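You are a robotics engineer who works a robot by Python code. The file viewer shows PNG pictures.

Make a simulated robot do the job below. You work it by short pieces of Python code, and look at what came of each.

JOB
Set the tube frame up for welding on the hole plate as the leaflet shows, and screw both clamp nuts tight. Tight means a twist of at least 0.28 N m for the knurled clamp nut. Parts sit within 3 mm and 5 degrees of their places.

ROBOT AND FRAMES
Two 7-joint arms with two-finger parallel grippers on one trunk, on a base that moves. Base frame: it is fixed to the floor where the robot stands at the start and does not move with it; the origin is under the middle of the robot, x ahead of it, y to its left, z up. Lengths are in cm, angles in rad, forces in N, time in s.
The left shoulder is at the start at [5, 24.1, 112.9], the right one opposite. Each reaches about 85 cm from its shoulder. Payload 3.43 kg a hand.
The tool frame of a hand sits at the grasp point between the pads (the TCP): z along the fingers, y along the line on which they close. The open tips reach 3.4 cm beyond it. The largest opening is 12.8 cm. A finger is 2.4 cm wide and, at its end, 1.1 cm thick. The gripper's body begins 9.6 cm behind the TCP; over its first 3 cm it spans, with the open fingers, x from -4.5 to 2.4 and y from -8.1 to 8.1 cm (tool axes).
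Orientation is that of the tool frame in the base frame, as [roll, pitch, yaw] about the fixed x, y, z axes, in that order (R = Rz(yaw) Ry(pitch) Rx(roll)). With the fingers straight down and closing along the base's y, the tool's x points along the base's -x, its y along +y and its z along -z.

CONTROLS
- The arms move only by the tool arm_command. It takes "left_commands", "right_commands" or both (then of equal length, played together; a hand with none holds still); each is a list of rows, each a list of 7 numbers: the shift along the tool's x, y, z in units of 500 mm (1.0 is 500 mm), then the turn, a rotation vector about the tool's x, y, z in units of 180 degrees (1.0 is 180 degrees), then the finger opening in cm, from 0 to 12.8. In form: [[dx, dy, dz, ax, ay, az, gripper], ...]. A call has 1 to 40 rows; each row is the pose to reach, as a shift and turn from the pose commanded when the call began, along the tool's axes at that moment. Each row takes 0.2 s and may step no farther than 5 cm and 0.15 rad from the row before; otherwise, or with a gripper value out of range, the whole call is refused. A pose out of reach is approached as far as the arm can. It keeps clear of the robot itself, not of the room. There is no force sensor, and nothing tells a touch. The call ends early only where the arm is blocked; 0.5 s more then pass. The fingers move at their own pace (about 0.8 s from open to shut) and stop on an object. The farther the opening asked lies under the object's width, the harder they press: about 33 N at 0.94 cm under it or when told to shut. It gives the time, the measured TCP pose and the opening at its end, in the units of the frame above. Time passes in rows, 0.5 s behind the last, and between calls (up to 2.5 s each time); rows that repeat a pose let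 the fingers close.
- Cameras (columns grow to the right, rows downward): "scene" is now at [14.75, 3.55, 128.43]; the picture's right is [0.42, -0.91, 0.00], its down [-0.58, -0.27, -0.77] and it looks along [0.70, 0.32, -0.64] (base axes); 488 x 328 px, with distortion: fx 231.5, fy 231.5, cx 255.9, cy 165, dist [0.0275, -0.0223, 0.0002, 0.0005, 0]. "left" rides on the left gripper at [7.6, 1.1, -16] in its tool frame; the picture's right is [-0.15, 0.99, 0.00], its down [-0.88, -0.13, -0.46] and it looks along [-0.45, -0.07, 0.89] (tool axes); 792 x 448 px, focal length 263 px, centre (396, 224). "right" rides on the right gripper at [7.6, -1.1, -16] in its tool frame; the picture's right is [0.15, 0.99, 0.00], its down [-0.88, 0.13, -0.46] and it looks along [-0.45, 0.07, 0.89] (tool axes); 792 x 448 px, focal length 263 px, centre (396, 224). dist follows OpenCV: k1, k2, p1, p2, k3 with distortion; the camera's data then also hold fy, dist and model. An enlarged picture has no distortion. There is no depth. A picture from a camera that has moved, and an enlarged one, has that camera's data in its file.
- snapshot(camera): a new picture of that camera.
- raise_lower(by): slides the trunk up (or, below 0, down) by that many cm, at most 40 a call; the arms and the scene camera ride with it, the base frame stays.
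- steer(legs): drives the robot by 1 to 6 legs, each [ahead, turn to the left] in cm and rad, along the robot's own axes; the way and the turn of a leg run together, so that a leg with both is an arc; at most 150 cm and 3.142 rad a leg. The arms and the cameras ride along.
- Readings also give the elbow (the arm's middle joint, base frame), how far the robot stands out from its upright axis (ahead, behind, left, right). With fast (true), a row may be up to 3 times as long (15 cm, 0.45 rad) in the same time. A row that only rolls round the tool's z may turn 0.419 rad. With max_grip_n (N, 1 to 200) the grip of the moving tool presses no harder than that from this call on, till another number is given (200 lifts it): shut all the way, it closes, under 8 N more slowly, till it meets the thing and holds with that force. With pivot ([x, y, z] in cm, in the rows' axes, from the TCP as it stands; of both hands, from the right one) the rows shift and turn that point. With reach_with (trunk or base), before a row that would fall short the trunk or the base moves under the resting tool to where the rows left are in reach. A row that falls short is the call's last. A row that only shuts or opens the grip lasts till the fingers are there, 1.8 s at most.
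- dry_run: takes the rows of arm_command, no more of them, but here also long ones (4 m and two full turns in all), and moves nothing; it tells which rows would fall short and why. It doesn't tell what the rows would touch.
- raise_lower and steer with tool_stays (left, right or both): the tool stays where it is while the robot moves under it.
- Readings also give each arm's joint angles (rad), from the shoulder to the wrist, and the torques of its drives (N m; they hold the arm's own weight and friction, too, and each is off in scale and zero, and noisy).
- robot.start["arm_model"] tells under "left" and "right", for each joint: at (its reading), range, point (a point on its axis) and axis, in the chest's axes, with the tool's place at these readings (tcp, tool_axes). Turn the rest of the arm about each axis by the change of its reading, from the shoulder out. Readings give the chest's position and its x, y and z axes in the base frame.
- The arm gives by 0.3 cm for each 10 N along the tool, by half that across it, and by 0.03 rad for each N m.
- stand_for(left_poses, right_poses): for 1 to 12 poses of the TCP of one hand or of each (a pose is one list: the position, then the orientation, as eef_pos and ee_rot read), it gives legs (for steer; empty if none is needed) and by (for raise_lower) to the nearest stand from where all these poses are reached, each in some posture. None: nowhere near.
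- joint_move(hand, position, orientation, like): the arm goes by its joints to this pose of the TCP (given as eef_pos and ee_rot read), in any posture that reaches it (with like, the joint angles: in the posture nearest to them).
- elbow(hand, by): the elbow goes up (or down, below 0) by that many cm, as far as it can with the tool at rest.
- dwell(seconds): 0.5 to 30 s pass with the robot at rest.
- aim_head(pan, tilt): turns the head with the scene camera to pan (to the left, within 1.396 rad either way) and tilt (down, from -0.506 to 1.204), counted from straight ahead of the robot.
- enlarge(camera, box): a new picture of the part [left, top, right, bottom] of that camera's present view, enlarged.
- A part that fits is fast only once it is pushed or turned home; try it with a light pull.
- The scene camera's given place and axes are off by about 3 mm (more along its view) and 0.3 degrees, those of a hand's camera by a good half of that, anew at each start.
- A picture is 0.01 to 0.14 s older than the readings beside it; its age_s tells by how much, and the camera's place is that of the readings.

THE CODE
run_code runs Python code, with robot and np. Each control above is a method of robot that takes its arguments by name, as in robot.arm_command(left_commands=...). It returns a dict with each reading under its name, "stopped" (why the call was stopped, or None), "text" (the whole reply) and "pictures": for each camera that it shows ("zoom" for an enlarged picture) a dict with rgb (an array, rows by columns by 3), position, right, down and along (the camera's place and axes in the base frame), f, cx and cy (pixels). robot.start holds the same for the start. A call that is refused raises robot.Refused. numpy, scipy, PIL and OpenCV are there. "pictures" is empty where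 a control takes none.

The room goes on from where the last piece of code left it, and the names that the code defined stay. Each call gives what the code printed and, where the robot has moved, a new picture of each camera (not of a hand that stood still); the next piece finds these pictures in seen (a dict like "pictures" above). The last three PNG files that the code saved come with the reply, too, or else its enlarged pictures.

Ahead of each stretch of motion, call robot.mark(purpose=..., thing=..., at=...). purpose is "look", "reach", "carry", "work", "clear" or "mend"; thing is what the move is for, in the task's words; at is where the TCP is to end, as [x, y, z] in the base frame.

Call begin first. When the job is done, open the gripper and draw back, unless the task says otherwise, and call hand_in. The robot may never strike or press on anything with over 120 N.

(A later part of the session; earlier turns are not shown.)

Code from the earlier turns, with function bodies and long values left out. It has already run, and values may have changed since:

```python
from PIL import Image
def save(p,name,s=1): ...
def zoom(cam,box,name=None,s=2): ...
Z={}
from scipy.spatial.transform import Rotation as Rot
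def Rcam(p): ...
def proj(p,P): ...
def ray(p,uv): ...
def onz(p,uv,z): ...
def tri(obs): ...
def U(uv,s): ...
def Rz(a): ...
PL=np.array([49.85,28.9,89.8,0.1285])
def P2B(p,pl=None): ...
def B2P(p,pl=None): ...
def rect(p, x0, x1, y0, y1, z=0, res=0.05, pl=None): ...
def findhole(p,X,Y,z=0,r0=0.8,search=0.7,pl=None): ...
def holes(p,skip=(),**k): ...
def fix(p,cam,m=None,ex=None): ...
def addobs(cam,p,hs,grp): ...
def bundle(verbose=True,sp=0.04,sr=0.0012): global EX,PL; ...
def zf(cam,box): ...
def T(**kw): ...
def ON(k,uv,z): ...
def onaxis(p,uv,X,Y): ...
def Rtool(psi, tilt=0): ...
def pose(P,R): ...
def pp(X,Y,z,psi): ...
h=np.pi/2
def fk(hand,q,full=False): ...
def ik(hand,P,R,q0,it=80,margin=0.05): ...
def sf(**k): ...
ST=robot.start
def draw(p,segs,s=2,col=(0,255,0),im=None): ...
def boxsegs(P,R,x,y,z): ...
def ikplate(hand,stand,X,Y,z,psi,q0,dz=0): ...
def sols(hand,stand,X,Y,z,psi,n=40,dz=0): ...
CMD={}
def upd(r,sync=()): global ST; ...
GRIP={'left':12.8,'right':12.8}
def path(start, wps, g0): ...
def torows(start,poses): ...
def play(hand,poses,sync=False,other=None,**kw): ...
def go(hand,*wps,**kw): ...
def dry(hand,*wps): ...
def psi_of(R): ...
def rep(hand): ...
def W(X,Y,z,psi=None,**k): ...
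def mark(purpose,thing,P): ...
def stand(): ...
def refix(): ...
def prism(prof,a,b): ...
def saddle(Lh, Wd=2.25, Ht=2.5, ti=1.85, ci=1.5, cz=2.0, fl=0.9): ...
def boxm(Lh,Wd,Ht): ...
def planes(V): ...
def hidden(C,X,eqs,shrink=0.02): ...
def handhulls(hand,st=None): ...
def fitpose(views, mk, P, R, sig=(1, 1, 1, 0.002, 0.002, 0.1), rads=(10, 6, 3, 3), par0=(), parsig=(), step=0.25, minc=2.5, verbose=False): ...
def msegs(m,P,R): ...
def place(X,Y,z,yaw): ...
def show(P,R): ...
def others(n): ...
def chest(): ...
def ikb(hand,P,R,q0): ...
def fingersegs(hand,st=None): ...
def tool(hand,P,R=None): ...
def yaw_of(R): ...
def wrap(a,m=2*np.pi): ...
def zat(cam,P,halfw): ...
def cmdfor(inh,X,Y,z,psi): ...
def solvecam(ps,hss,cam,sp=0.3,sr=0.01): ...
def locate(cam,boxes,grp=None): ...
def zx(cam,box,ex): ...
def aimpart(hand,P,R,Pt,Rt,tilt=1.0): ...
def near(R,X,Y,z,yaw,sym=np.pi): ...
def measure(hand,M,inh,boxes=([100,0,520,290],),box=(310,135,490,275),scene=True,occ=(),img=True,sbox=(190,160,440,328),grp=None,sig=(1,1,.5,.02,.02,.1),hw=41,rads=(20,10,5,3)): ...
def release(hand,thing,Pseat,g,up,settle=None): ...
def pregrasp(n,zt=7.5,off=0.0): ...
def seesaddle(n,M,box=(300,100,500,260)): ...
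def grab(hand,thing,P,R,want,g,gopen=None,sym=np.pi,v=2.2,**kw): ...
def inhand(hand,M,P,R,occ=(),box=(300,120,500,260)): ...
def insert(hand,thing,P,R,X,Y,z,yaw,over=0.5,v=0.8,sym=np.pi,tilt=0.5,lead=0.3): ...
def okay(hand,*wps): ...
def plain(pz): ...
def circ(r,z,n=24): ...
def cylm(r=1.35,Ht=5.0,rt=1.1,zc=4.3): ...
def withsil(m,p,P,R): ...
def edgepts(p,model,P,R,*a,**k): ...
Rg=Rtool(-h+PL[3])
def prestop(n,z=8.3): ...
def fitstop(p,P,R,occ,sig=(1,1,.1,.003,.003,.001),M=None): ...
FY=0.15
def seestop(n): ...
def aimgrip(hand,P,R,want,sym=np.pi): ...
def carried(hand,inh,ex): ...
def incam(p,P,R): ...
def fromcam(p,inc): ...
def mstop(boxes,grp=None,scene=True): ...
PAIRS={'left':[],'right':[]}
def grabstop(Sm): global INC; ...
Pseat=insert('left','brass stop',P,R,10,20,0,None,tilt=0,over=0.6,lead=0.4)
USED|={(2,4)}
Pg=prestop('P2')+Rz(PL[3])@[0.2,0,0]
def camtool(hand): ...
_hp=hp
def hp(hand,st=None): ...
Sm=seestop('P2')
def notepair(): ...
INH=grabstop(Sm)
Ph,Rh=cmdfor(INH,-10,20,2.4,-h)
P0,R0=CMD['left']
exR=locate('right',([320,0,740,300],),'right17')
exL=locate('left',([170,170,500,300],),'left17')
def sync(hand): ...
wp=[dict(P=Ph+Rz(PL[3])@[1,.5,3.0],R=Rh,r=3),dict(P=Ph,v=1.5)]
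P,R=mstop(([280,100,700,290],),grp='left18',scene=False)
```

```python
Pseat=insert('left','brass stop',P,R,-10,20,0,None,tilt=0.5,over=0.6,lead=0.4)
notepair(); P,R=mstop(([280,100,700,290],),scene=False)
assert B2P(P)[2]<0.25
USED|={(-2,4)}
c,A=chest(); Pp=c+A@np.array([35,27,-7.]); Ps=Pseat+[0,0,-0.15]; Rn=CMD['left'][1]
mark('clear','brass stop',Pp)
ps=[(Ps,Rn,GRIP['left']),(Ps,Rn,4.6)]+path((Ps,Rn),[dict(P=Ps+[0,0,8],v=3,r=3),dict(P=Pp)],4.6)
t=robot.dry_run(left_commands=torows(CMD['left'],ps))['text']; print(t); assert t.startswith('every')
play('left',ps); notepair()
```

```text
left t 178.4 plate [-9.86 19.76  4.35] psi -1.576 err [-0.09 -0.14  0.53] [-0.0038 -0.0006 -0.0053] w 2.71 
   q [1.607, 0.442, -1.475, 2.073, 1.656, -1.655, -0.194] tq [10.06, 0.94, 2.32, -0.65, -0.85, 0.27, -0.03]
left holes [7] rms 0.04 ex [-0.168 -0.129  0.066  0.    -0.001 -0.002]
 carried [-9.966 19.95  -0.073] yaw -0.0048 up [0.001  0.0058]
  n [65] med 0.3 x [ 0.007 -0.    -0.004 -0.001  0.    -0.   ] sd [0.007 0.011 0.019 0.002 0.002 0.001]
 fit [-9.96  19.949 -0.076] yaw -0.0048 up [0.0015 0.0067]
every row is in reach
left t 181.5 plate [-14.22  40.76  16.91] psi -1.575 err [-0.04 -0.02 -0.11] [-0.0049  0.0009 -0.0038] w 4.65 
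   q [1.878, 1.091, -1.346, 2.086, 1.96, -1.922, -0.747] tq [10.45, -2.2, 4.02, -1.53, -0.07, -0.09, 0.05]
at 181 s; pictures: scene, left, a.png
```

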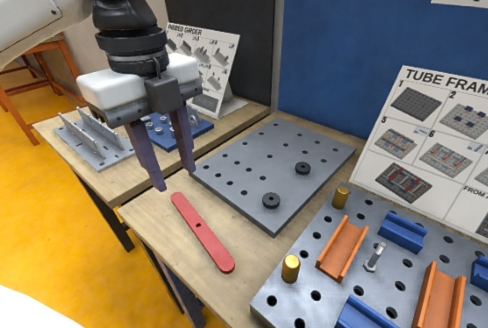

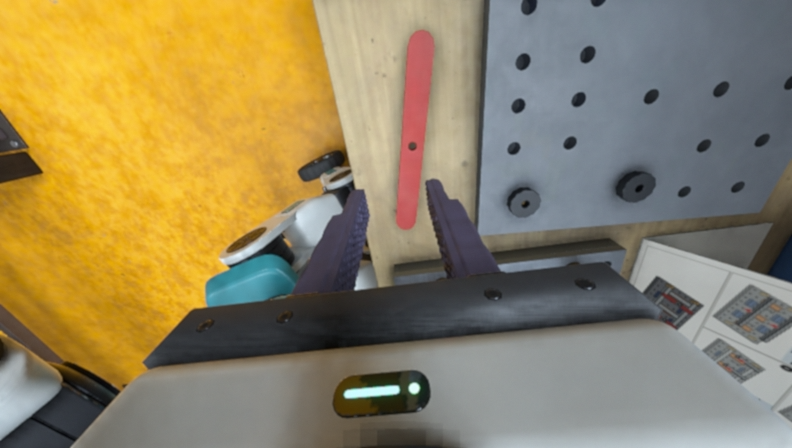

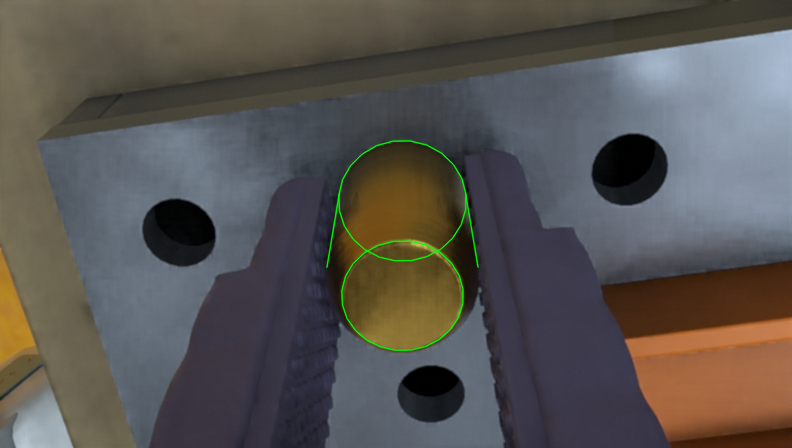

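```python
Z['l19_s']=zf('left',[320,15,520,245]); Z['l19_n']=zf('left',[490,150,680,240])
qR=np.array(ST['right_joint angles']); sB=(-41.8,-19,0.7); q=qR
for n,a in dict(T1=(23.2,-28,1,0),t1=(10,0,5,-h),T2=(23.3,-33.6,1,0),t2=(-10,0,5,-h),T5=(33.4,-45,2.5,0.15),t5=(0,15,6.5,0),T3=(13.6,-44.6,2.5,0),t3=(0,0,14,0),T4=(15.3,-50.5,2.5,0),t4=(0,-15,6.5,0),S=(27.8,-38.7,.5,0),s=(0,-10,12,0)).items():
    q,e,d,el=ikplate('right',sB,*a,q); print(n,q.round(2),round(e,4),round(d,1))
mark('reach','long tube',P2B([23.2,-28,8]))
r=upd(robot.steer(legs=[[0,float(1.53-stand()[2])],[-25,0],[0,-0.83]]),sync=()); sync('left'); sync('right'); print(stand()); notepair()
```

```text
T1 [ 1.88  1.32 -1.91  1.56 -1.5   1.53 -2.21] 0.0 46.1
t1 [ 1.88  0.6  -1.86  1.5  -1.31  1.48 -0.02] 0.0 47.4
T2 [ 1.91  1.45 -1.91  1.58 -1.53  1.57 -2.32] 0.0 45.8
t2 [ 1.94  0.43 -1.79  1.98 -1.28  1.39  0.62] 0.0 36.8
T5 [ 1.76  1.36 -1.73  0.98 -1.57  1.6  -2.95] 0.0416 55.7
t5 [ 1.75  0.08 -1.65  1.07 -1.39  1.6  -1.46] 0.0 54.5
T3 [ 1.83  1.93 -1.66  1.95 -1.6   1.75 -2.42] 0.0001 37.6
t3 [ 1.92  0.56 -1.57  1.7  -1.25  1.71 -1.28] 0.0 43.3
T4 [ 1.85  1.98 -1.65  1.79 -1.64  1.77 -2.63] 0.0 41.2
t4 [ 1.88  1.08 -1.66  2.24 -1.35  1.62 -1.29] 0.0 30.3
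S [ 1.76  1.44 -1.77  1.33 -1.54  1.57 -2.55] 0.0 50.4
s [ 1.95  0.88 -1.6   2.04 -1.23  1.69 -1.26] 0.0 35.2
[-41.901 -19.277   0.702]
at 189 s; pictures: scene, right, left, 423_zoom.png, 424_zoom.png
```

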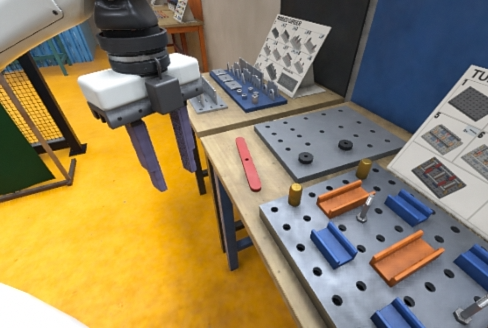

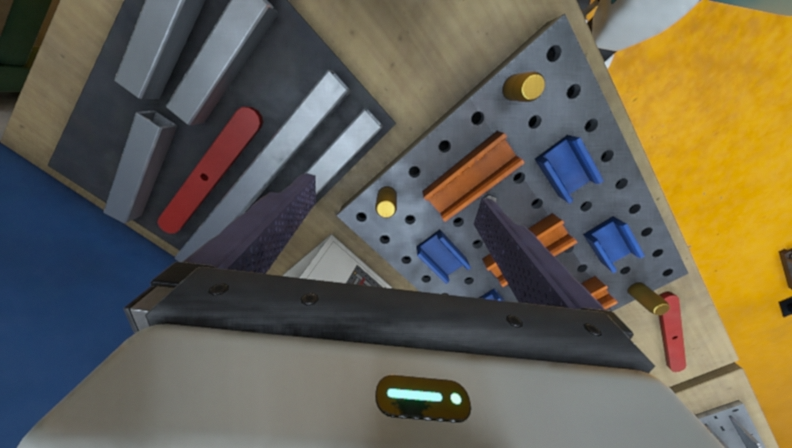

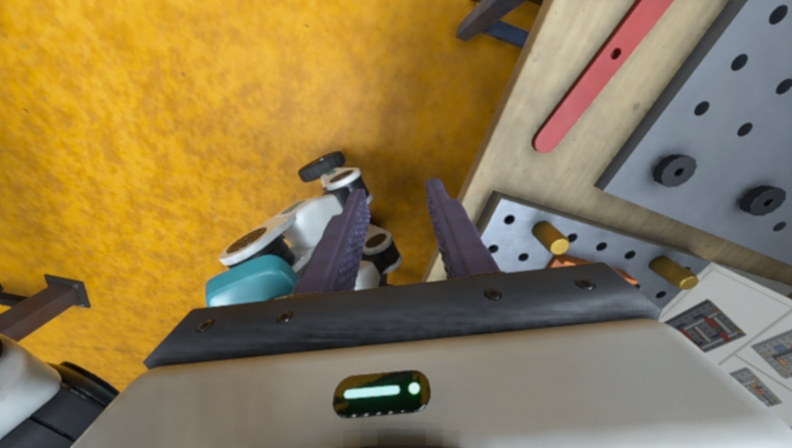

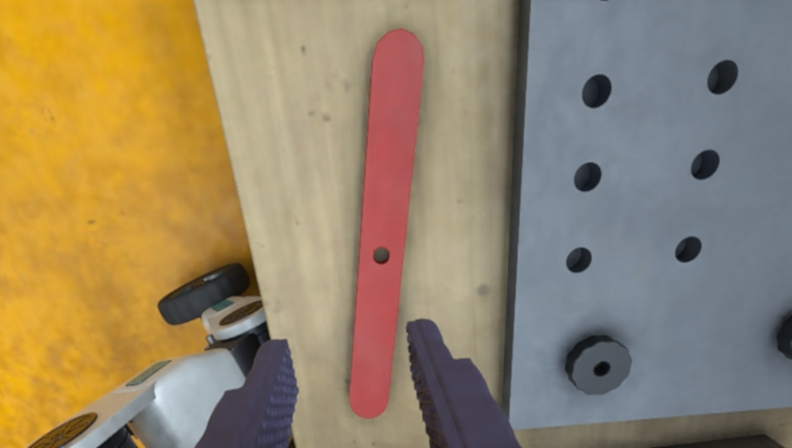

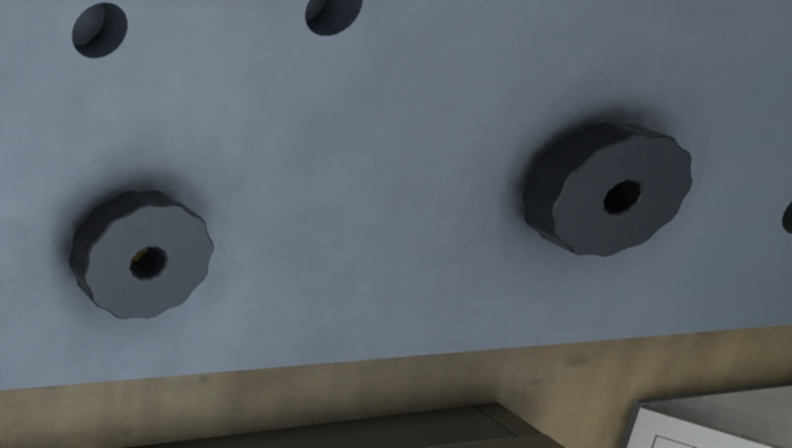

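```python
mark('look','tubes and hole plate',CMD['right'][0])
r=upd(robot.aim_head(pan=-0.45,tilt=0.78))
exR=locate('right',([330,10,700,300],),'right20')
Z['r20_a']=zx('right',[90,0,400,270],exR); Z['r20_b']=zx('right',[90,100,300,250],exR); Z['r20_c']=zx('right',[100,0,300,130],exR)
save(Z['r20_a'],'a.png',1.5)
```

```text
right holes [26] rms 0.05 ex [-0.068  0.029  0.101  0.001 -0.     0.001]
at 190 s; pictures: scene, a.png
```

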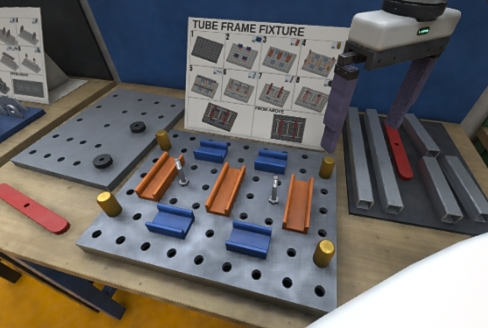

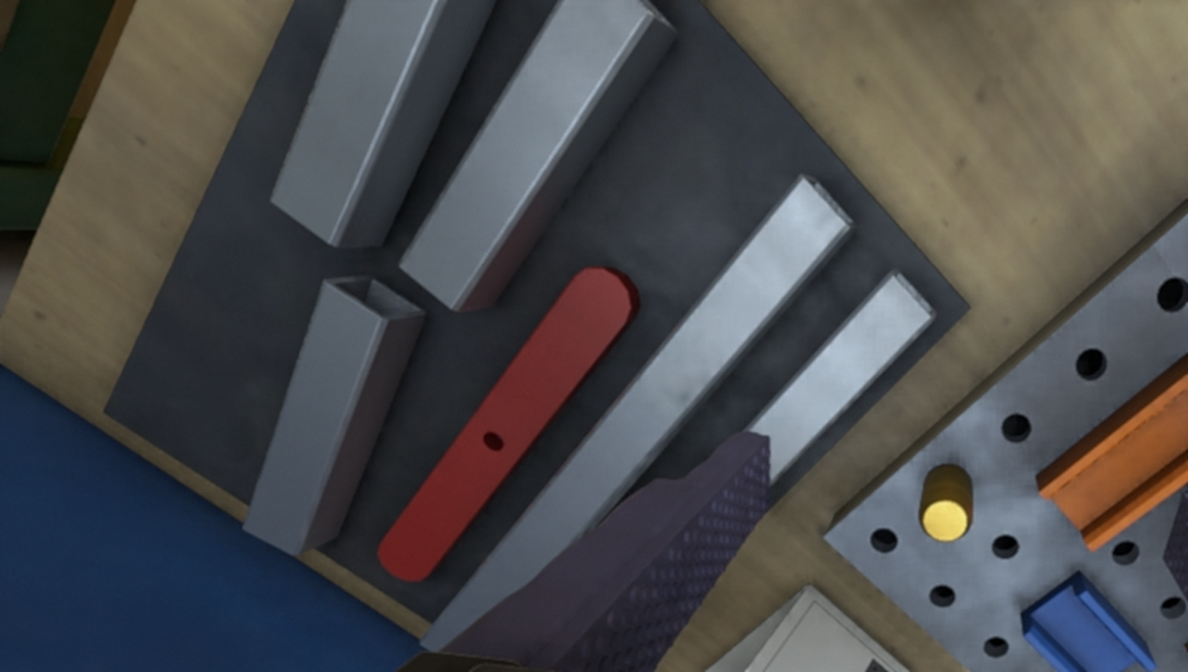

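```python
def tube(Lh,w=1.5,c=0.07):
    E=[]
    for s in (-1,1):
        for z in (c,2*w-c): E.append(([-Lh,s*(w-c),z],[Lh,s*(w-c),z]))
    a=w-0.25
    for x in (-Lh,Lh):
        E+=[([x,-a,0],[x,a,0]),([x,-a,2*w],[x,a,2*w]),([x,-w,w-a],[x,-w,w+a]),([x,w,w-a],[x,w,w+a])]
    k=2*c+0.01; prof=[(-w+k,0),(w-k,0),(w,k),(w,2*w-k),(w-k,2*w),(-w+k,2*w),(-w,2*w-k),(-w,k)]
    return dict(E=np.array(E,float),H=[prism(prof,-Lh,Lh)])
exS=locate('scene',([75,120,345,320],),'scene21')
Z['s21_a']=zx('scene',[335,160,475,235],exS); Z['s21_b']=zx('scene',[335,100,460,185],exS)
TP=dict(T1=(23.2,-27.95,0.03,18.5),T2=(23.3,-33.58,0.03,18.5),T3=(13.6,-44.65,0.03,8.45),T4=(15.3,-50.5,0.095,8.45),T5=(33.45,-45.1,0.168,8.45))
TU={n:place(v[0],v[1],-2.9,v[2]) for n,v in TP.items()}
def tothers(n): return [V@TU[k][1].T+TU[k][0] for k in TU if k!=n for V in tube(TP[k][3])['H']]
hr=handhulls('right')
for n in TU:
    v=[(Z[k],tothers(n)+hr) for k in ('s21_a','s21_b','r20_a','r20_b','r20_c')]
    P,R,par=fitpose(v,tube,*TU[n],sig=(1,1,.3,.005,.005,.1),par0=(TP[n][3],1.5,.07),parsig=(.3,.05,.03),rads=(14,8,4,3),verbose=True); TU[n]=(P,R); print(n,show(P,R),par.round(3))
ims=[]
for k in ('r20_a','s21_b'):
    im=None
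    for n in TU: im=draw(Z[k],msegs(tube(TP[n][3]),*TU[n]),1.5 if k[0]=='r' else 2.5,im=im)
    Image.fromarray(im).save(k+'.png')
```

```text
scene holes [32] rms 0.04 ex [-0.006  0.001  0.006  0.     0.     0.   ]
  n [230, 330, 124, 18, 0] med 0.23 x [-1.1000e-01 -7.1000e-02  2.4000e-02 -2.1000e-02 -7.0000e-03 -1.0000e-03
  1.8494e+01  1.4890e+00  3.6000e-02] sd [0.106 0.015 0.056 0.003 0.003 0.001 0.112 0.016 0.017]
T1 [ 23.082 -28.007  -2.876] yaw 0.0290 up [-0.0046  0.0218] [18.494  1.489  0.036]
  n [168, 266, 207, 137, 26] med 0.25 x [-1.1300e-01  2.4000e-02  4.9000e-02 -1.0000e-02 -5.0000e-03 -1.0000e-03
  1.8469e+01  1.5000e+00  4.9000e-02] sd [0.056 0.017 0.028 0.005 0.002 0.001 0.06  0.019 0.019]
T2 [ 23.191 -33.542  -2.851] yaw 0.0287 up [-0.0041  0.0109] [18.469  1.5    0.049]
  n [255, 113, 153, 35, 154] med 0.31 x [-1.670e-01  4.900e-02  1.730e-01  5.000e-03  1.000e-03 -1.000e-03
  8.426e+00  1.478e+00  9.200e-02] sd [0.02  0.017 0.03  0.003 0.003 0.002 0.016 0.016 0.016]
T3 [ 13.441 -44.58   -2.727] yaw 0.0289 up [ 0.0003 -0.0053] [8.426 1.478 0.092]
  n [180, 86, 104, 0, 106] med 0.24 x [ 1.580e-01 -8.900e-02 -1.100e-01 -1.000e-02 -2.000e-03  2.000e-03
  8.436e+00  1.471e+00  1.030e-01] sd [0.042 0.021 0.037 0.003 0.004 0.003 0.033 0.024 0.024]
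T4 [ 15.445 -50.609  -3.01 ] yaw 0.0968 up [-0.0007  0.01  ] [8.436 1.471 0.103]
  n [19, 197, 186, 186, 44] med 0.19 x [-3.230e-01  1.580e-01  1.710e-01 -1.300e-02 -6.000e-03  0.000e+00
  8.375e+00  1.508e+00  4.100e-02] sd [0.031 0.016 0.03  0.004 0.004 0.002 0.032 0.01  0.011]
T5 [ 33.15  -44.902  -2.729] yaw 0.1681 up [-0.0042  0.0139] [8.375 1.508 0.041]
at 190 s; pictures: r20_a.png, s21_b.png
```

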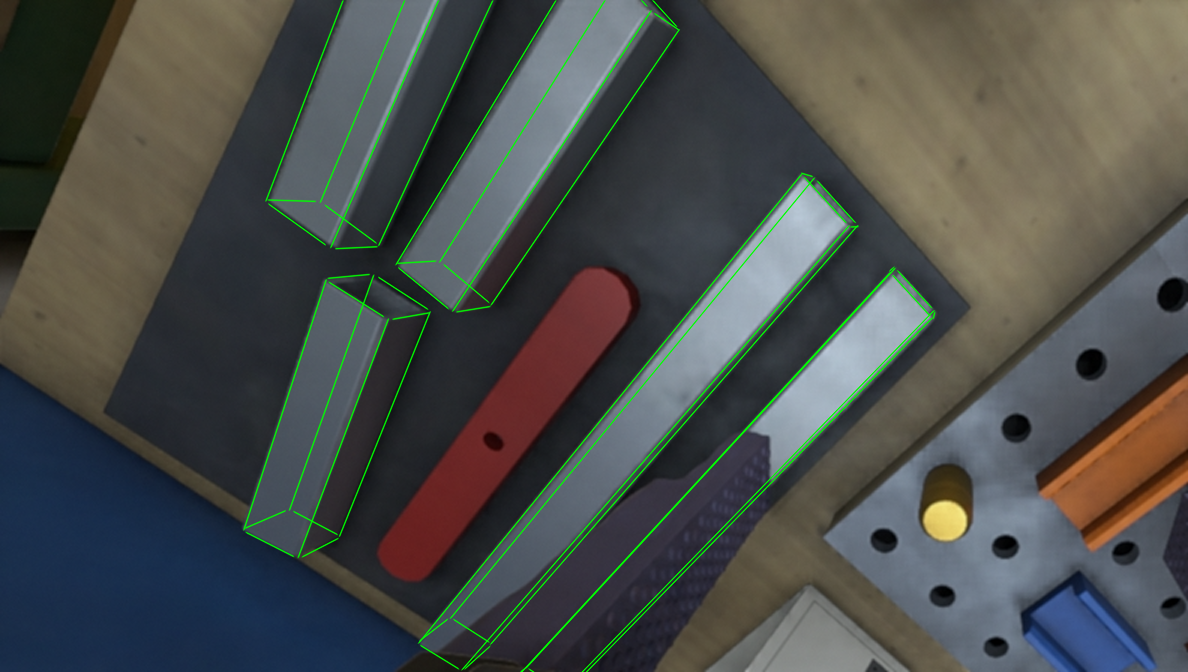

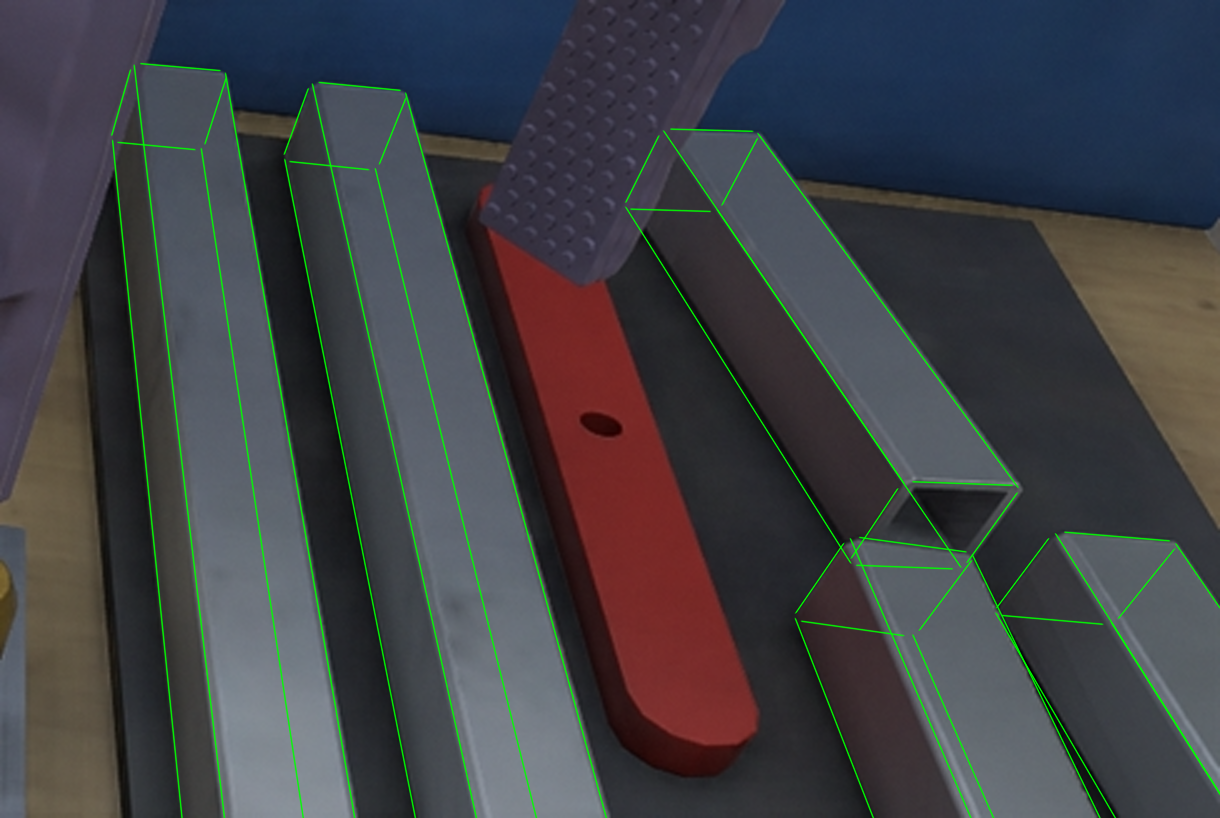

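```python
ML=tube(18.46,1.5,0.08); MT=tube(8.4,1.5,0.08)
def pretube(n,z,flip=False):
    P,R=TU[n]; Rg=Rtool(yaw_of(R)); return np.r_[P[:2],PL[2]+z]-Rg[:,1]*FY,Rg
Pg,Rg=pretube('T1',5.8); mark('reach','long tube',Pg)
wp=[dict(P=Pg+Rz(PL[3])@[-2,0,3.5],R=Rg,g=4.3,r=3),dict(P=Pg,v=2)]
okay('right',*wp); go('right',*wp); notepair()
def seetube(n,M,rads=(14,8,4,3),sboxes=([335,160,475,235],[335,100,460,185]),hboxes=([230,0,560,186],[280,150,500,290]),img=True):
    exS=locate('scene',([75,120,345,320],)); oc=tothers(n)+handhulls('right')
    ps=[zx('scene',b,exS) for b in sboxes]; ph=[zf('right',b) for b in hboxes]
    P0=np.r_[TU[n][0][:2],PL[2]-2.9]; R0=Rz(yaw_of(TU[n][1]))
    Ps,Rs=fitpose([(p,oc) for p in ps],M,P0,R0,sig=(1,1,.01,.001,.001,.1),rads=rads,verbose=True); print('scene',show(Ps,Rs))
    P,R=fitpose([(p,oc) for p in ph],M,Ps,Rs,sig=(.1,1,.1,.002,.002,.1),rads=rads,verbose=True); print('hand',show(P,R),tool('right',P).round(2))
    if img:
        Image.fromarray(np.vstack([draw(p,msegs(M,P,R)+fingersegs('right'),1) for p in ph])).save('a.png')
        Image.fromarray(np.hstack([draw(p,msegs(M,Ps,Rs)+fingersegs('right'),1.5)[:490,:730] for p in ps])).save('b.png')
    return P,R
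Tm=seetube('T1',ML)
```

```text
right t 192.6 plate [ 23.06 -28.41   5.67] psi 0.028 err [-0.03 -0.25 -0.13] [ 0.0005 -0.0006 -0.0009] w 4.22 
   q [1.934, 1.299, -1.864, 1.548, -1.477, 1.628, -2.238] tq [9.78, -2.73, 6.94, -0.04, -0.02, -0.08, 0.05]
scene holes [32] rms 0.04 ex [-0.    -0.021  0.025 -0.     0.     0.   ]
  n [161, 196] med 0.37 x [-0.009  0.003  0.004 -0.    -0.    -0.001] sd [0.041 0.011 0.01  0.001 0.001 0.001]
scene [ 23.074 -28.003  -2.896] yaw 0.0282 up [-0.0004  0.0004]
  n [100, 96] med 0.14 x [ 0.     0.098 -0.353 -0.    -0.001  0.   ] sd [0.1   0.018 0.044 0.002 0.002 0.001]
hand [ 23.087 -27.906  -3.25 ] yaw 0.0286 up [-0.001   0.0006] [-0.03  0.49  8.92]
at 193 s; pictures: scene, right, a.png, b.png
```

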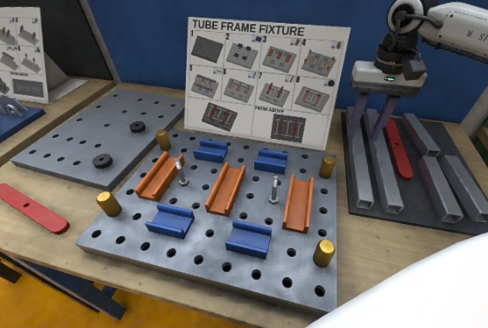

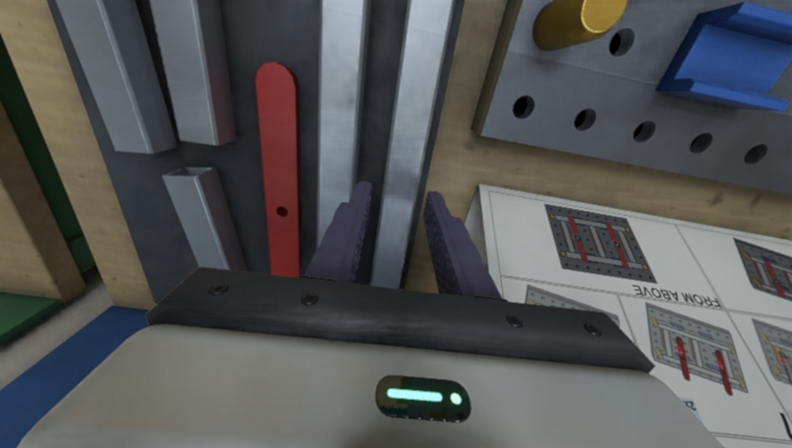

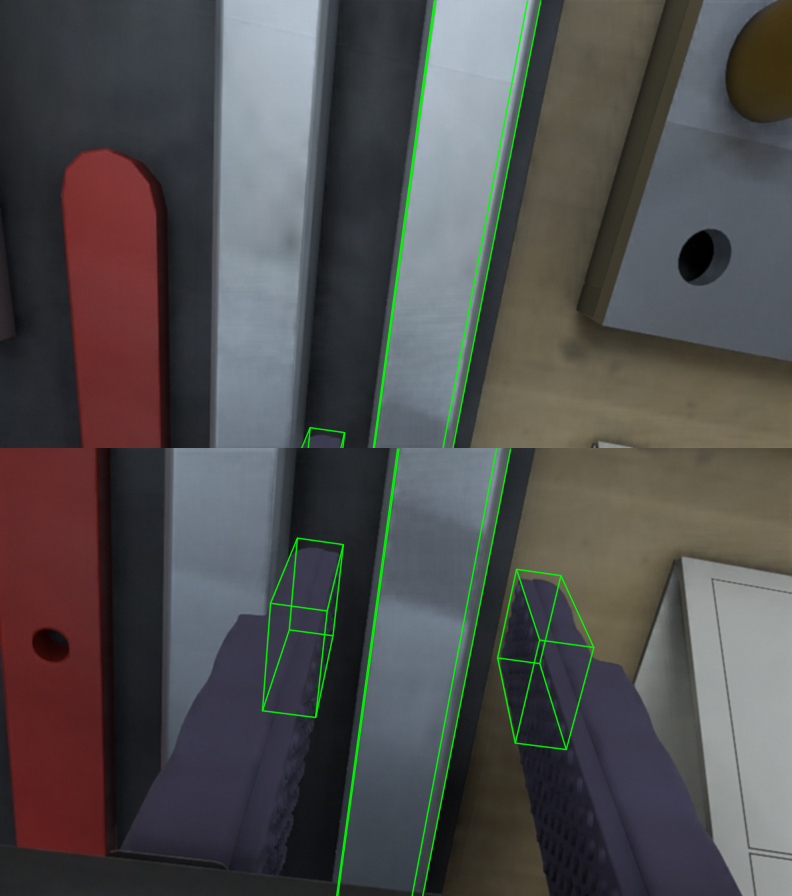

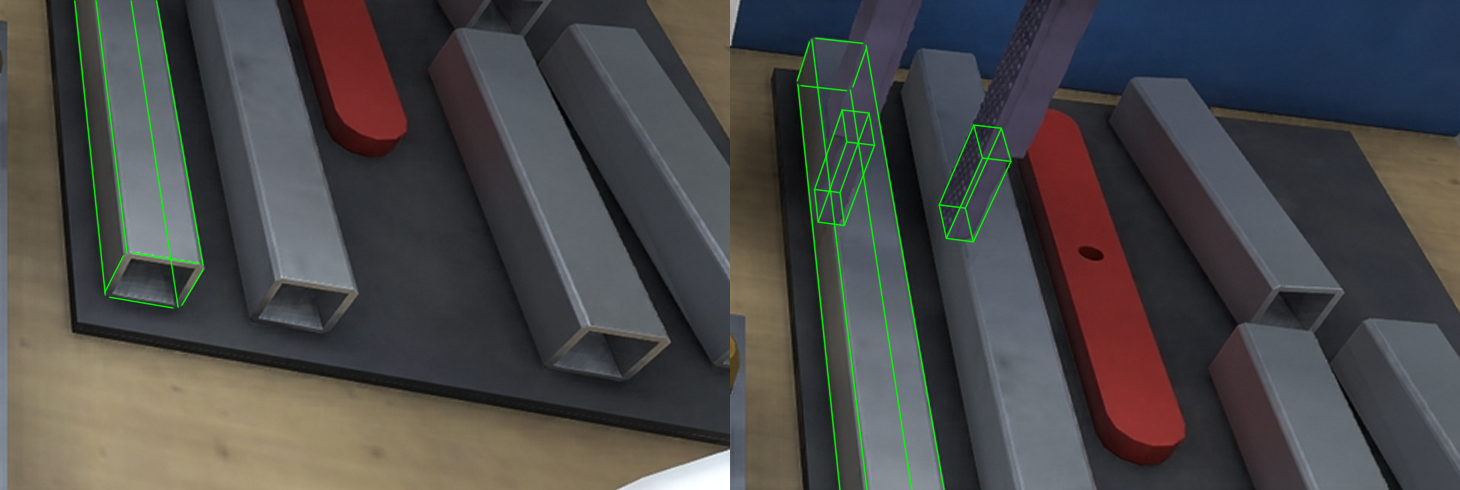

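```python
Tm=place(23.07,-27.95,-2.9,0.0284)
grab('right','long tube',*Tm,(0,0.15,4.0),1.6,v=1.8); notepair()
print(ST['right_gripper_width'])
INH=tool('right',*Tm); print(INH[0])
Ph,Rh=cmdfor(INH,10,0,6.0,-h); P0,R0=CMD['right']
wp=[dict(P=P0+[0,0,2.0],v=1.5),dict(P=P0+Rz(PL[3])@[-3,-0.5,12],r=3),dict(P=P2B([12,-23,13.2]),R=Rtool(-0.9+PL[3]),r=6),dict(P=P2B([10,-8,13.2]),R=Rh,r=4),dict(P=Ph+[0,0,2.5],r=2),dict(P=Ph,v=1.5)]
def clearance(hand,ps,inh,Lh):
    # least distances of the carried bar from studs, stops and leaflet
    out=[9,9,9]
    for P,R,g in ps:
        X=B2P(P+(inh[0]+np.outer(np.linspace(-Lh,Lh,60),inh[1][:,0]))@R.T)
        def d(c,r,top): return np.hypot(np.maximum(np.hypot(*(X[:,:2]-c).T)-r-1.6,0),np.maximum(X[:,2]-top,0)).min()
        out[0]=min(out[0],*[d((0,y),.5,7.1) for y in (-10,10)]); out[1]=min(out[1],*[d((x,y),1.4,4.8) for x in (-10,10) for y in (-20,20)])
        out[2]=min(out[2],np.hypot(np.maximum(22+.58*(X[:,2]+3.6)-X[:,0]-1.5,0)*.86,np.maximum(np.abs(X[:,1]-.5)-21-1.5,0)).min())
    return np.round(out,1)
ps=path(CMD['right'],wp,GRIP['right']); print(len(ps),clearance('right',ps,INH,18.5)); okay('right',*wp)
```

```text
right t 194.5 plate [ 23.06 -28.16   1.21] psi 0.027 err [-0.03 -0.31 -0.02] [-0.0022 -0.0002 -0.0024] w 2.98 
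   q [1.841, 1.299, -1.887, 1.559, -1.501, 1.517, -2.227] tq [9.96, -2.92, 6.87, -0.23, 0.13, -0.22, 0.02]
2.98
[-0.00549777  0.22015062  4.11034807]
21 [2.  1.2 5.1]
at 195 s; pictures: scene, right
```

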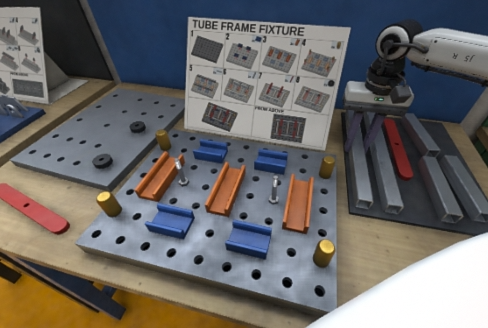

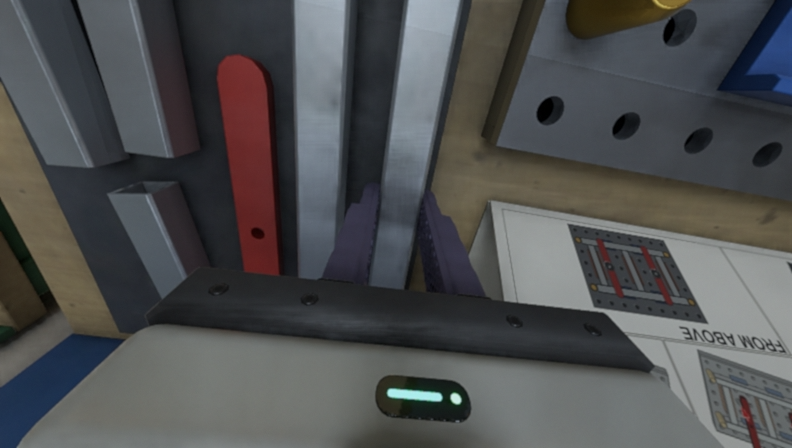

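```python
CMD['right']=(CMD['right'][0]+Rz(PL[3])@[0,-0.25,0],CMD['right'][1]); P0=CMD['right'][0]
Ph,Rh=cmdfor(INH,10,0,5.7,-h)
wp=[dict(P=P0+[0,0,2.0],v=1.5),dict(P=P0+Rz(PL[3])@[-3,-0.5,12.2],r=3),dict(P=P2B([12,-23,13.4]),R=Rtool(-0.9+PL[3]),r=6,w=0.11),dict(P=P2B([10,-8,13.4]),R=Rh,r=4,w=0.11),dict(P=Ph+[0,0,2.5],r=2),dict(P=Ph,v=1.5)]
mark('carry','long tube',Ph)
go('right',*wp); notepair()
SBOX=[75,120,345,320]
def mtube(M,Lh,P,R,occ=(),hw=41,sig=(1,1,.3,.004,.02,.05),rads=(14,8,4,3),hbox=([250,0,560,290],),hb=([200,0,700,290],),name='a.png'):
    exS=locate('scene',(SBOX,)); exR=locate('right',hb); oc=handhulls('right')+list(occ)
    ends=[fix(zat('scene',P+R@np.array([s*(Lh-2),0,1.5]),hw)['raw'],'scene',None,exS) for s in (-1,1)]
    ph=[zx('right',list(b),exR) for b in hbox]
    P,R=fitpose([(p,oc) for p in ends+ph],M,P,R,sig=sig,rads=rads,verbose=True); print(show(P,R))
    Image.fromarray(np.hstack([draw(p,msegs(M,P,R),1.6)[:520,:780] for p in ends])).save(name)
    Image.fromarray(draw(ph[0],msegs(M,P,R),1.3)).save('b.png')
    return P,R,ends,ph
Pt,Rt=hp('right')
P,R,ends,ph=mtube(ML,18.46,Pt+Rt@INH[0],Rt@INH[1],sig=(1,1,.3,.02,.004,.05))
```

```text
right t 200.3 plate [9.61 0.24 9.77] psi -1.570 err [-0.17  0.23 -0.04] [-0.001   0.001   0.0007] w 2.99 
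   q [1.923, 0.559, -1.81, 1.436, -1.271, 1.567, -0.035] tq [19.3, 0.06, 9.25, -1.95, 0.06, -0.06, 0.02]
scene holes [28] rms 0.04 ex [ 0.    -0.009  0.018  0.    -0.     0.   ]
right holes [11] rms 0.04 ex [ 0.015 -0.209 -0.187  0.002  0.     0.   ]
  n [176, 125, 99] med 0.44 x [-0.04   0.427  0.04   0.002 -0.014 -0.001] sd [0.018 0.021 0.013 0.002 0.004 0.002]
[9.837 0.658 5.696] yaw -1.5691 up [-0.0149  0.0002]
at 200 s; pictures: scene, right, a.png, b.png
```

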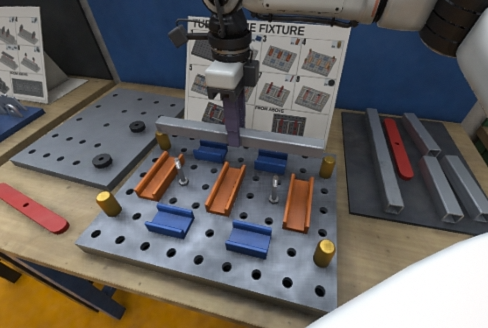

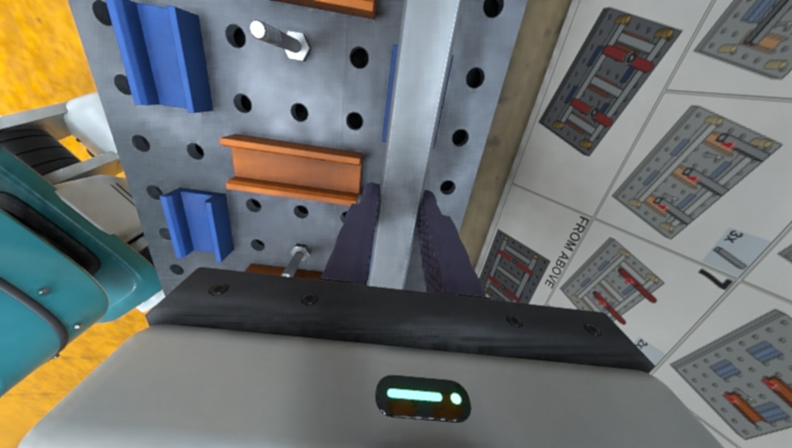

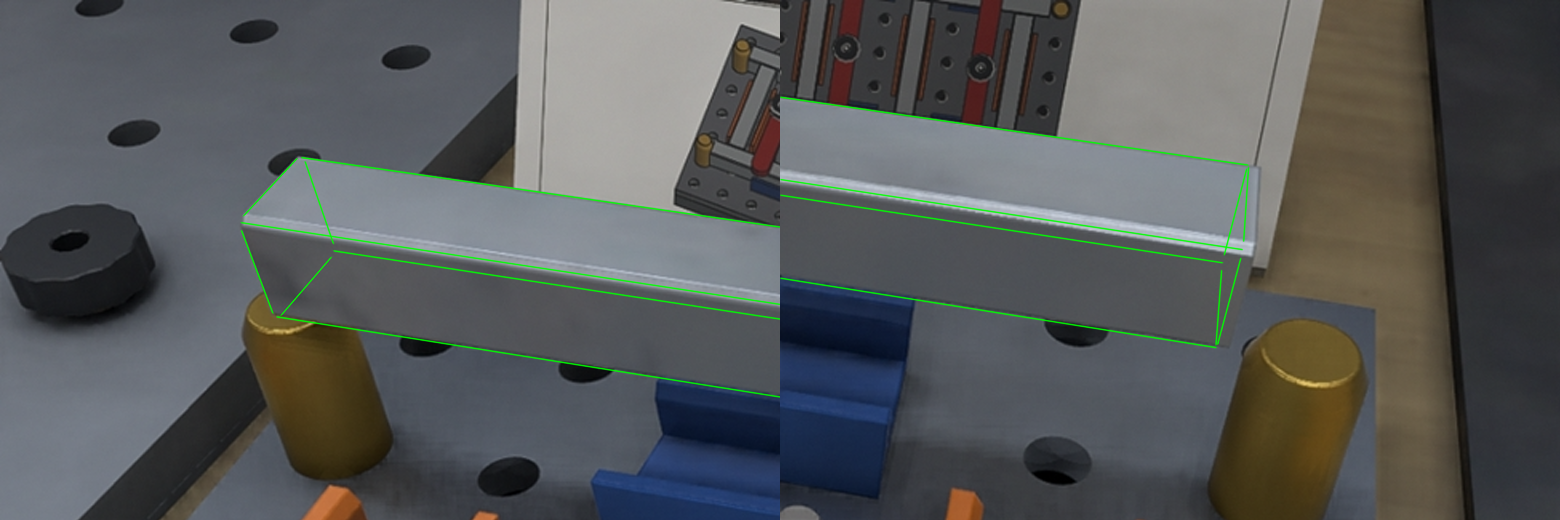

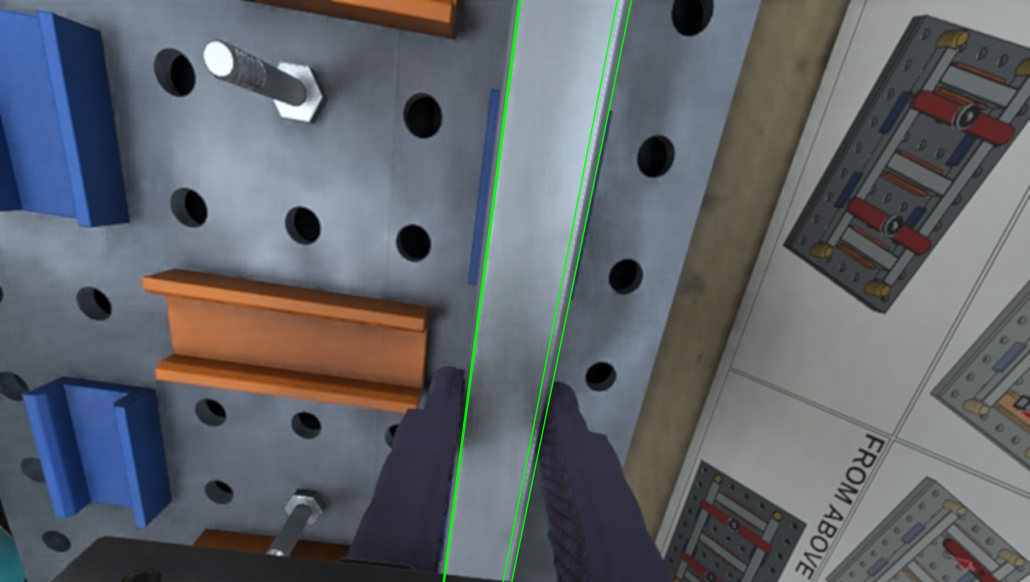

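```python
def tube2(Lh,w=1.5,c=0.07,skip=()):
    m=tube(Lh,w,c); m['E']=np.array([e for k,e in enumerate(m['E']) if k not in skip]); return m
exR=locate('right',([200,0,700,290],)); exS=locate('scene',(SBOX,))
ph=[zx('right',[355,0,487,75],exR),zx('right',[335,100,467,175],exR)]
Image.fromarray(np.vstack([draw(p,msegs(ML,P,R),1.4) for p in ph])).save('a.png')
Image.fromarray(np.hstack([np.asarray(Image.fromarray(p['rgb'].astype(np.uint8)).resize((976,654),Image.LANCZOS))[100:560,a:a+700] for p,a in zip(ends,(150,200))])).save('b.png')
# end corners by hand: rays against the near face of the tube
def onX(p,uv,X):
    o=B2P(p['position']); d=Rz(-PL[3])@ray(p,uv); return o+d*(X-o[0])/d[0]
print([e.round(2).tolist() for e in ML['E'][:4]])
```

```text
right holes [11] rms 0.04 ex [ 0.014 -0.209 -0.188  0.002  0.     0.   ]
scene holes [28] rms 0.04 ex [ 0.001 -0.009  0.018  0.    -0.     0.   ]
[[[-18.46, -1.42, 0.08], [18.46, -1.42, 0.08]], [[-18.46, -1.42, 2.92], [18.46, -1.42, 2.92]], [[-18.46, 1.42, 0.08], [18.46, 1.42, 0.08]], [[-18.46, 1.42, 2.92], [18.46, 1.42, 2.92]]]
at 200 s; pictures: a.png, b.png
```

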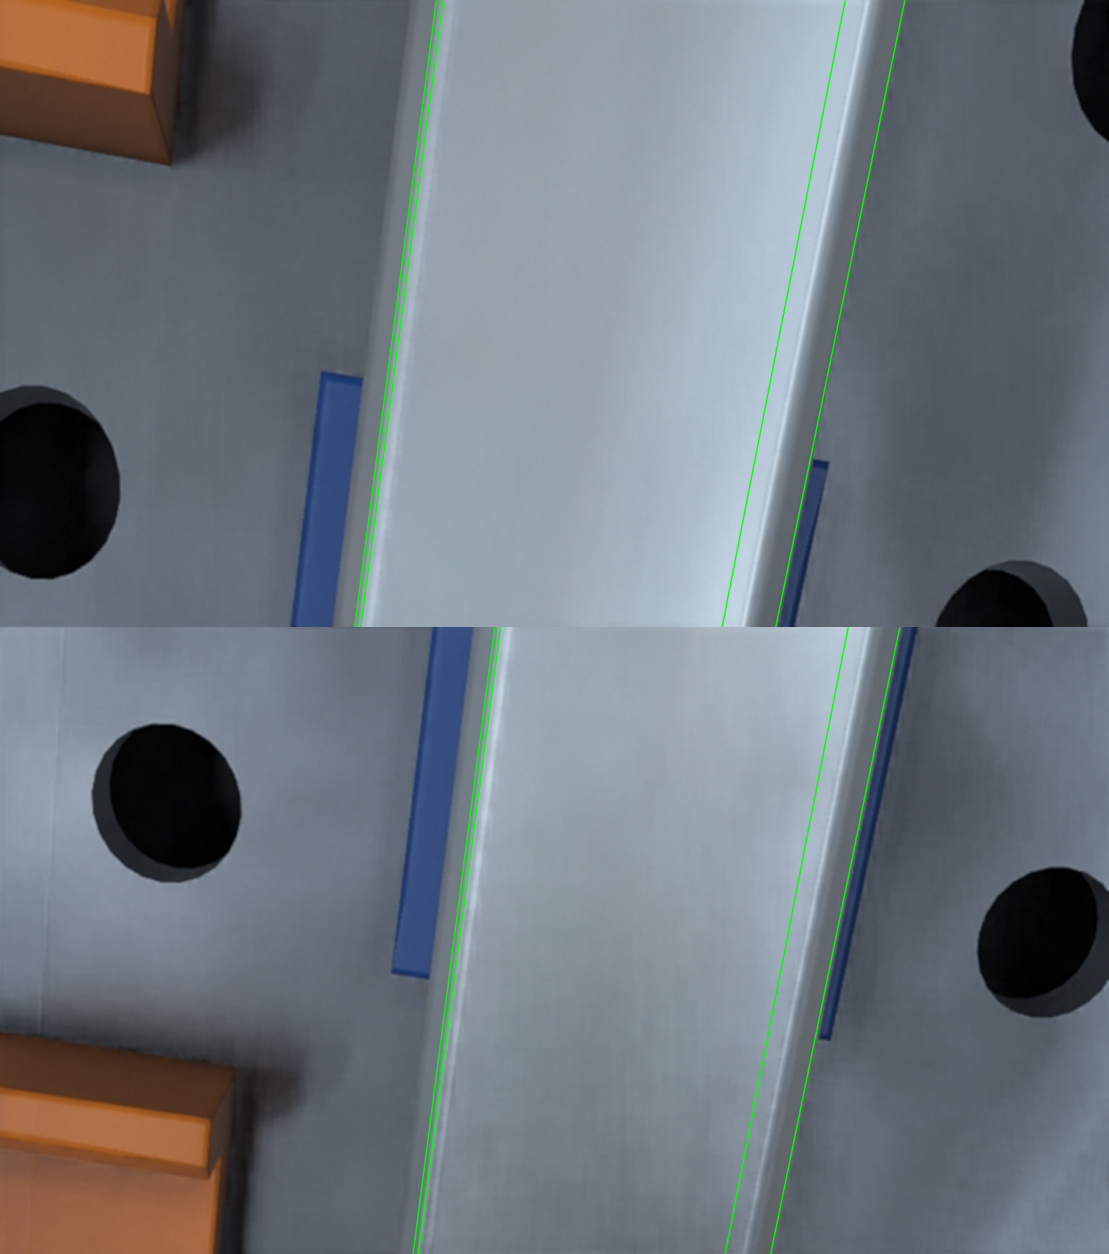

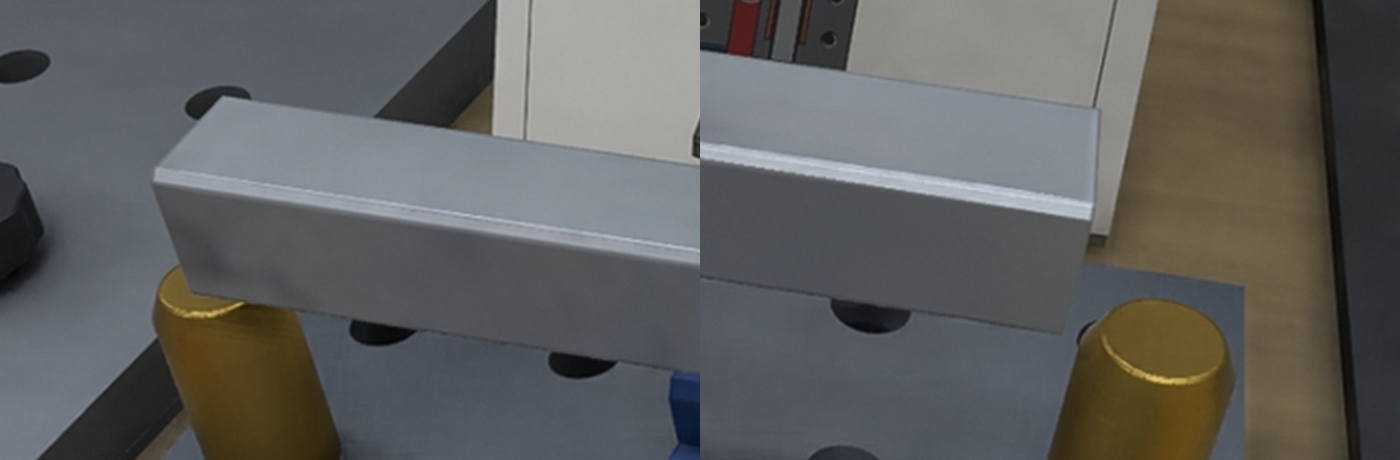

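```python
def convexprism(prof,Lh):
    n=len(prof); prof=np.array(prof,float); E=[]; F=[]; N=[]; 
    for k in range(n):
        a,b=prof[k],prof[(k+1)%n]; d=b-a; nn=np.array([d[1],-d[0]])/np.linalg.norm(d)
        if nn@(a-prof.mean(0))<0: nn=-nn
        N.append([0,nn[0],nn[1],-nn@a])
    N+=[[-1,0,0,-Lh],[1,0,0,-Lh]]
    for k in range(n):
        a,b=prof[k],prof[(k+1)%n]
        E.append(([-Lh,*a],[Lh,*a])); F.append(((k-1)%n,k))
        E.append(([-Lh,*a],[-Lh,*b])); F.append((k,n)); E.append(([Lh,*a],[Lh,*b])); F.append((k,n+1))
    return dict(E=np.array(E,float),H=[prism(prof,-Lh,Lh)],F=np.array(F),N=np.array(N,float))
def otube(Lh,w=1.5,k=0.17): return convexprism([(-w+k,0),(w-k,0),(w,k),(w,2*w-k),(w-k,2*w),(-w+k,2*w),(-w,2*w-k),(-w,k)],Lh)
_withsil=withsil
def withsil(m,p,P,R):
    if 'F' not in m: return _withsil(m,p,P,R)
    c=R.T@(p['position']-P); front=m['N'][:,:3]@c+m['N'][:,3]>0
    return dict(E=m['E'][front[m['F'][:,0]]!=front[m['F'][:,1]]],H=m['H'])
oc=handhulls('right'); Pi=P+Rz(PL[3])@[-0.09,-0.13,0.07]; Ri=Rz(yaw_of(R))
for Lh in (18.45,18.5,18.55,18.6):
  for k in (0.15,0.2):
    Pq,Rq=fitpose([(p,oc) for p in ends+ph],otube(Lh,1.5,k),Pi,Ri,sig=(1,1,.3,.02,.003,.05),rads=(6,4,3),step=0.12,minc=1.5,verbose=True); 
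    es=[]
    for p in ends:
        X,uv,n,cc=edgepts(p,otube(Lh,1.5,k),Pq,Rq,oc,5,0.12,1.5); e=((proj(p,X@Rq.T+Pq)-uv)*n).sum(1); m=np.abs(np.abs(X[:,0])-Lh)<1e-6; es.append(np.median(np.abs(e[m])).round(2))
    print(Lh,k,show(Pq,Rq),es)
```

```text
n [257, 212, 55, 75] med 0.53 x [ 0.011 -0.072  0.001  0.002  0.002  0.003] sd [0.01  0.009 0.008 0.001 0.003 0.001]
18.45 0.15 [9.749 0.456 5.767] yaw -1.5662 up [ 0.0019 -0.0024] [np.float64(2.41), np.float64(1.05)]
  n [257, 212, 55, 75] med 0.38 x [ 0.025 -0.072 -0.007  0.003  0.001  0.004] sd [0.01  0.009 0.007 0.001 0.003 0.001]
18.45 0.2 [9.763 0.454 5.759] yaw -1.5653 up [ 0.0011 -0.0035] [np.float64(2.28), np.float64(0.3)]
  n [258, 212, 54, 75] med 0.48 x [ 0.007 -0.023 -0.002  0.002  0.002  0.003] sd [0.01  0.008 0.007 0.001 0.003 0.001]
18.5 0.15 [9.751 0.504 5.764] yaw -1.5661 up [ 0.0014 -0.0023] [np.float64(0.46), np.float64(1.03)]
  n [258, 212, 55, 75] med 0.33 x [ 0.021 -0.025 -0.009  0.003  0.001  0.004] sd [0.01  0.007 0.007 0.001 0.003 0.001]
18.5 0.2 [9.765 0.501 5.756] yaw -1.5653 up [ 0.0005 -0.0033] [np.float64(0.48), np.float64(0.26)]
  n [259, 213, 53, 75] med 0.46 x [ 0.016 -0.03  -0.014  0.002 -0.001  0.003] sd [0.01  0.008 0.008 0.001 0.003 0.001]
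18.55 0.15 [9.758 0.496 5.752] yaw -1.5663 up [-0.001  -0.0017] [np.float64(0.23), np.float64(1.02)]
  n [259, 213, 55, 75] med 0.3 x [ 0.024 -0.029 -0.011  0.003 -0.001  0.003] sd [0.01  0.008 0.007 0.001 0.003 0.001]
18.55 0.2 [9.767 0.496 5.755] yaw -1.5662 up [-0.0017 -0.0024] [np.float64(0.17), np.float64(1.56)]
  n [261, 213, 55, 76] med 0.49 x [ 0.013  0.008 -0.019  0.001 -0.002  0.003] sd [0.01  0.009 0.008 0.001 0.003 0.001]
18.6 0.15 [9.761 0.534 5.746] yaw -1.5665 up [-0.0019 -0.0011] [np.float64(1.8), np.float64(0.86)]
  n [261, 213, 55, 76] med 0.36 x [ 0.017  0.009 -0.009  0.002 -0.002  0.002] sd [0.01  0.009 0.007 0.001 0.003 0.001]
18.6 0.2 [9.765 0.535 5.756] yaw -1.5668 up [-0.0022 -0.0018] [np.float64(1.85), np.float64(1.89)]
at 200 s; pictures: none, as the robot has not moved
```

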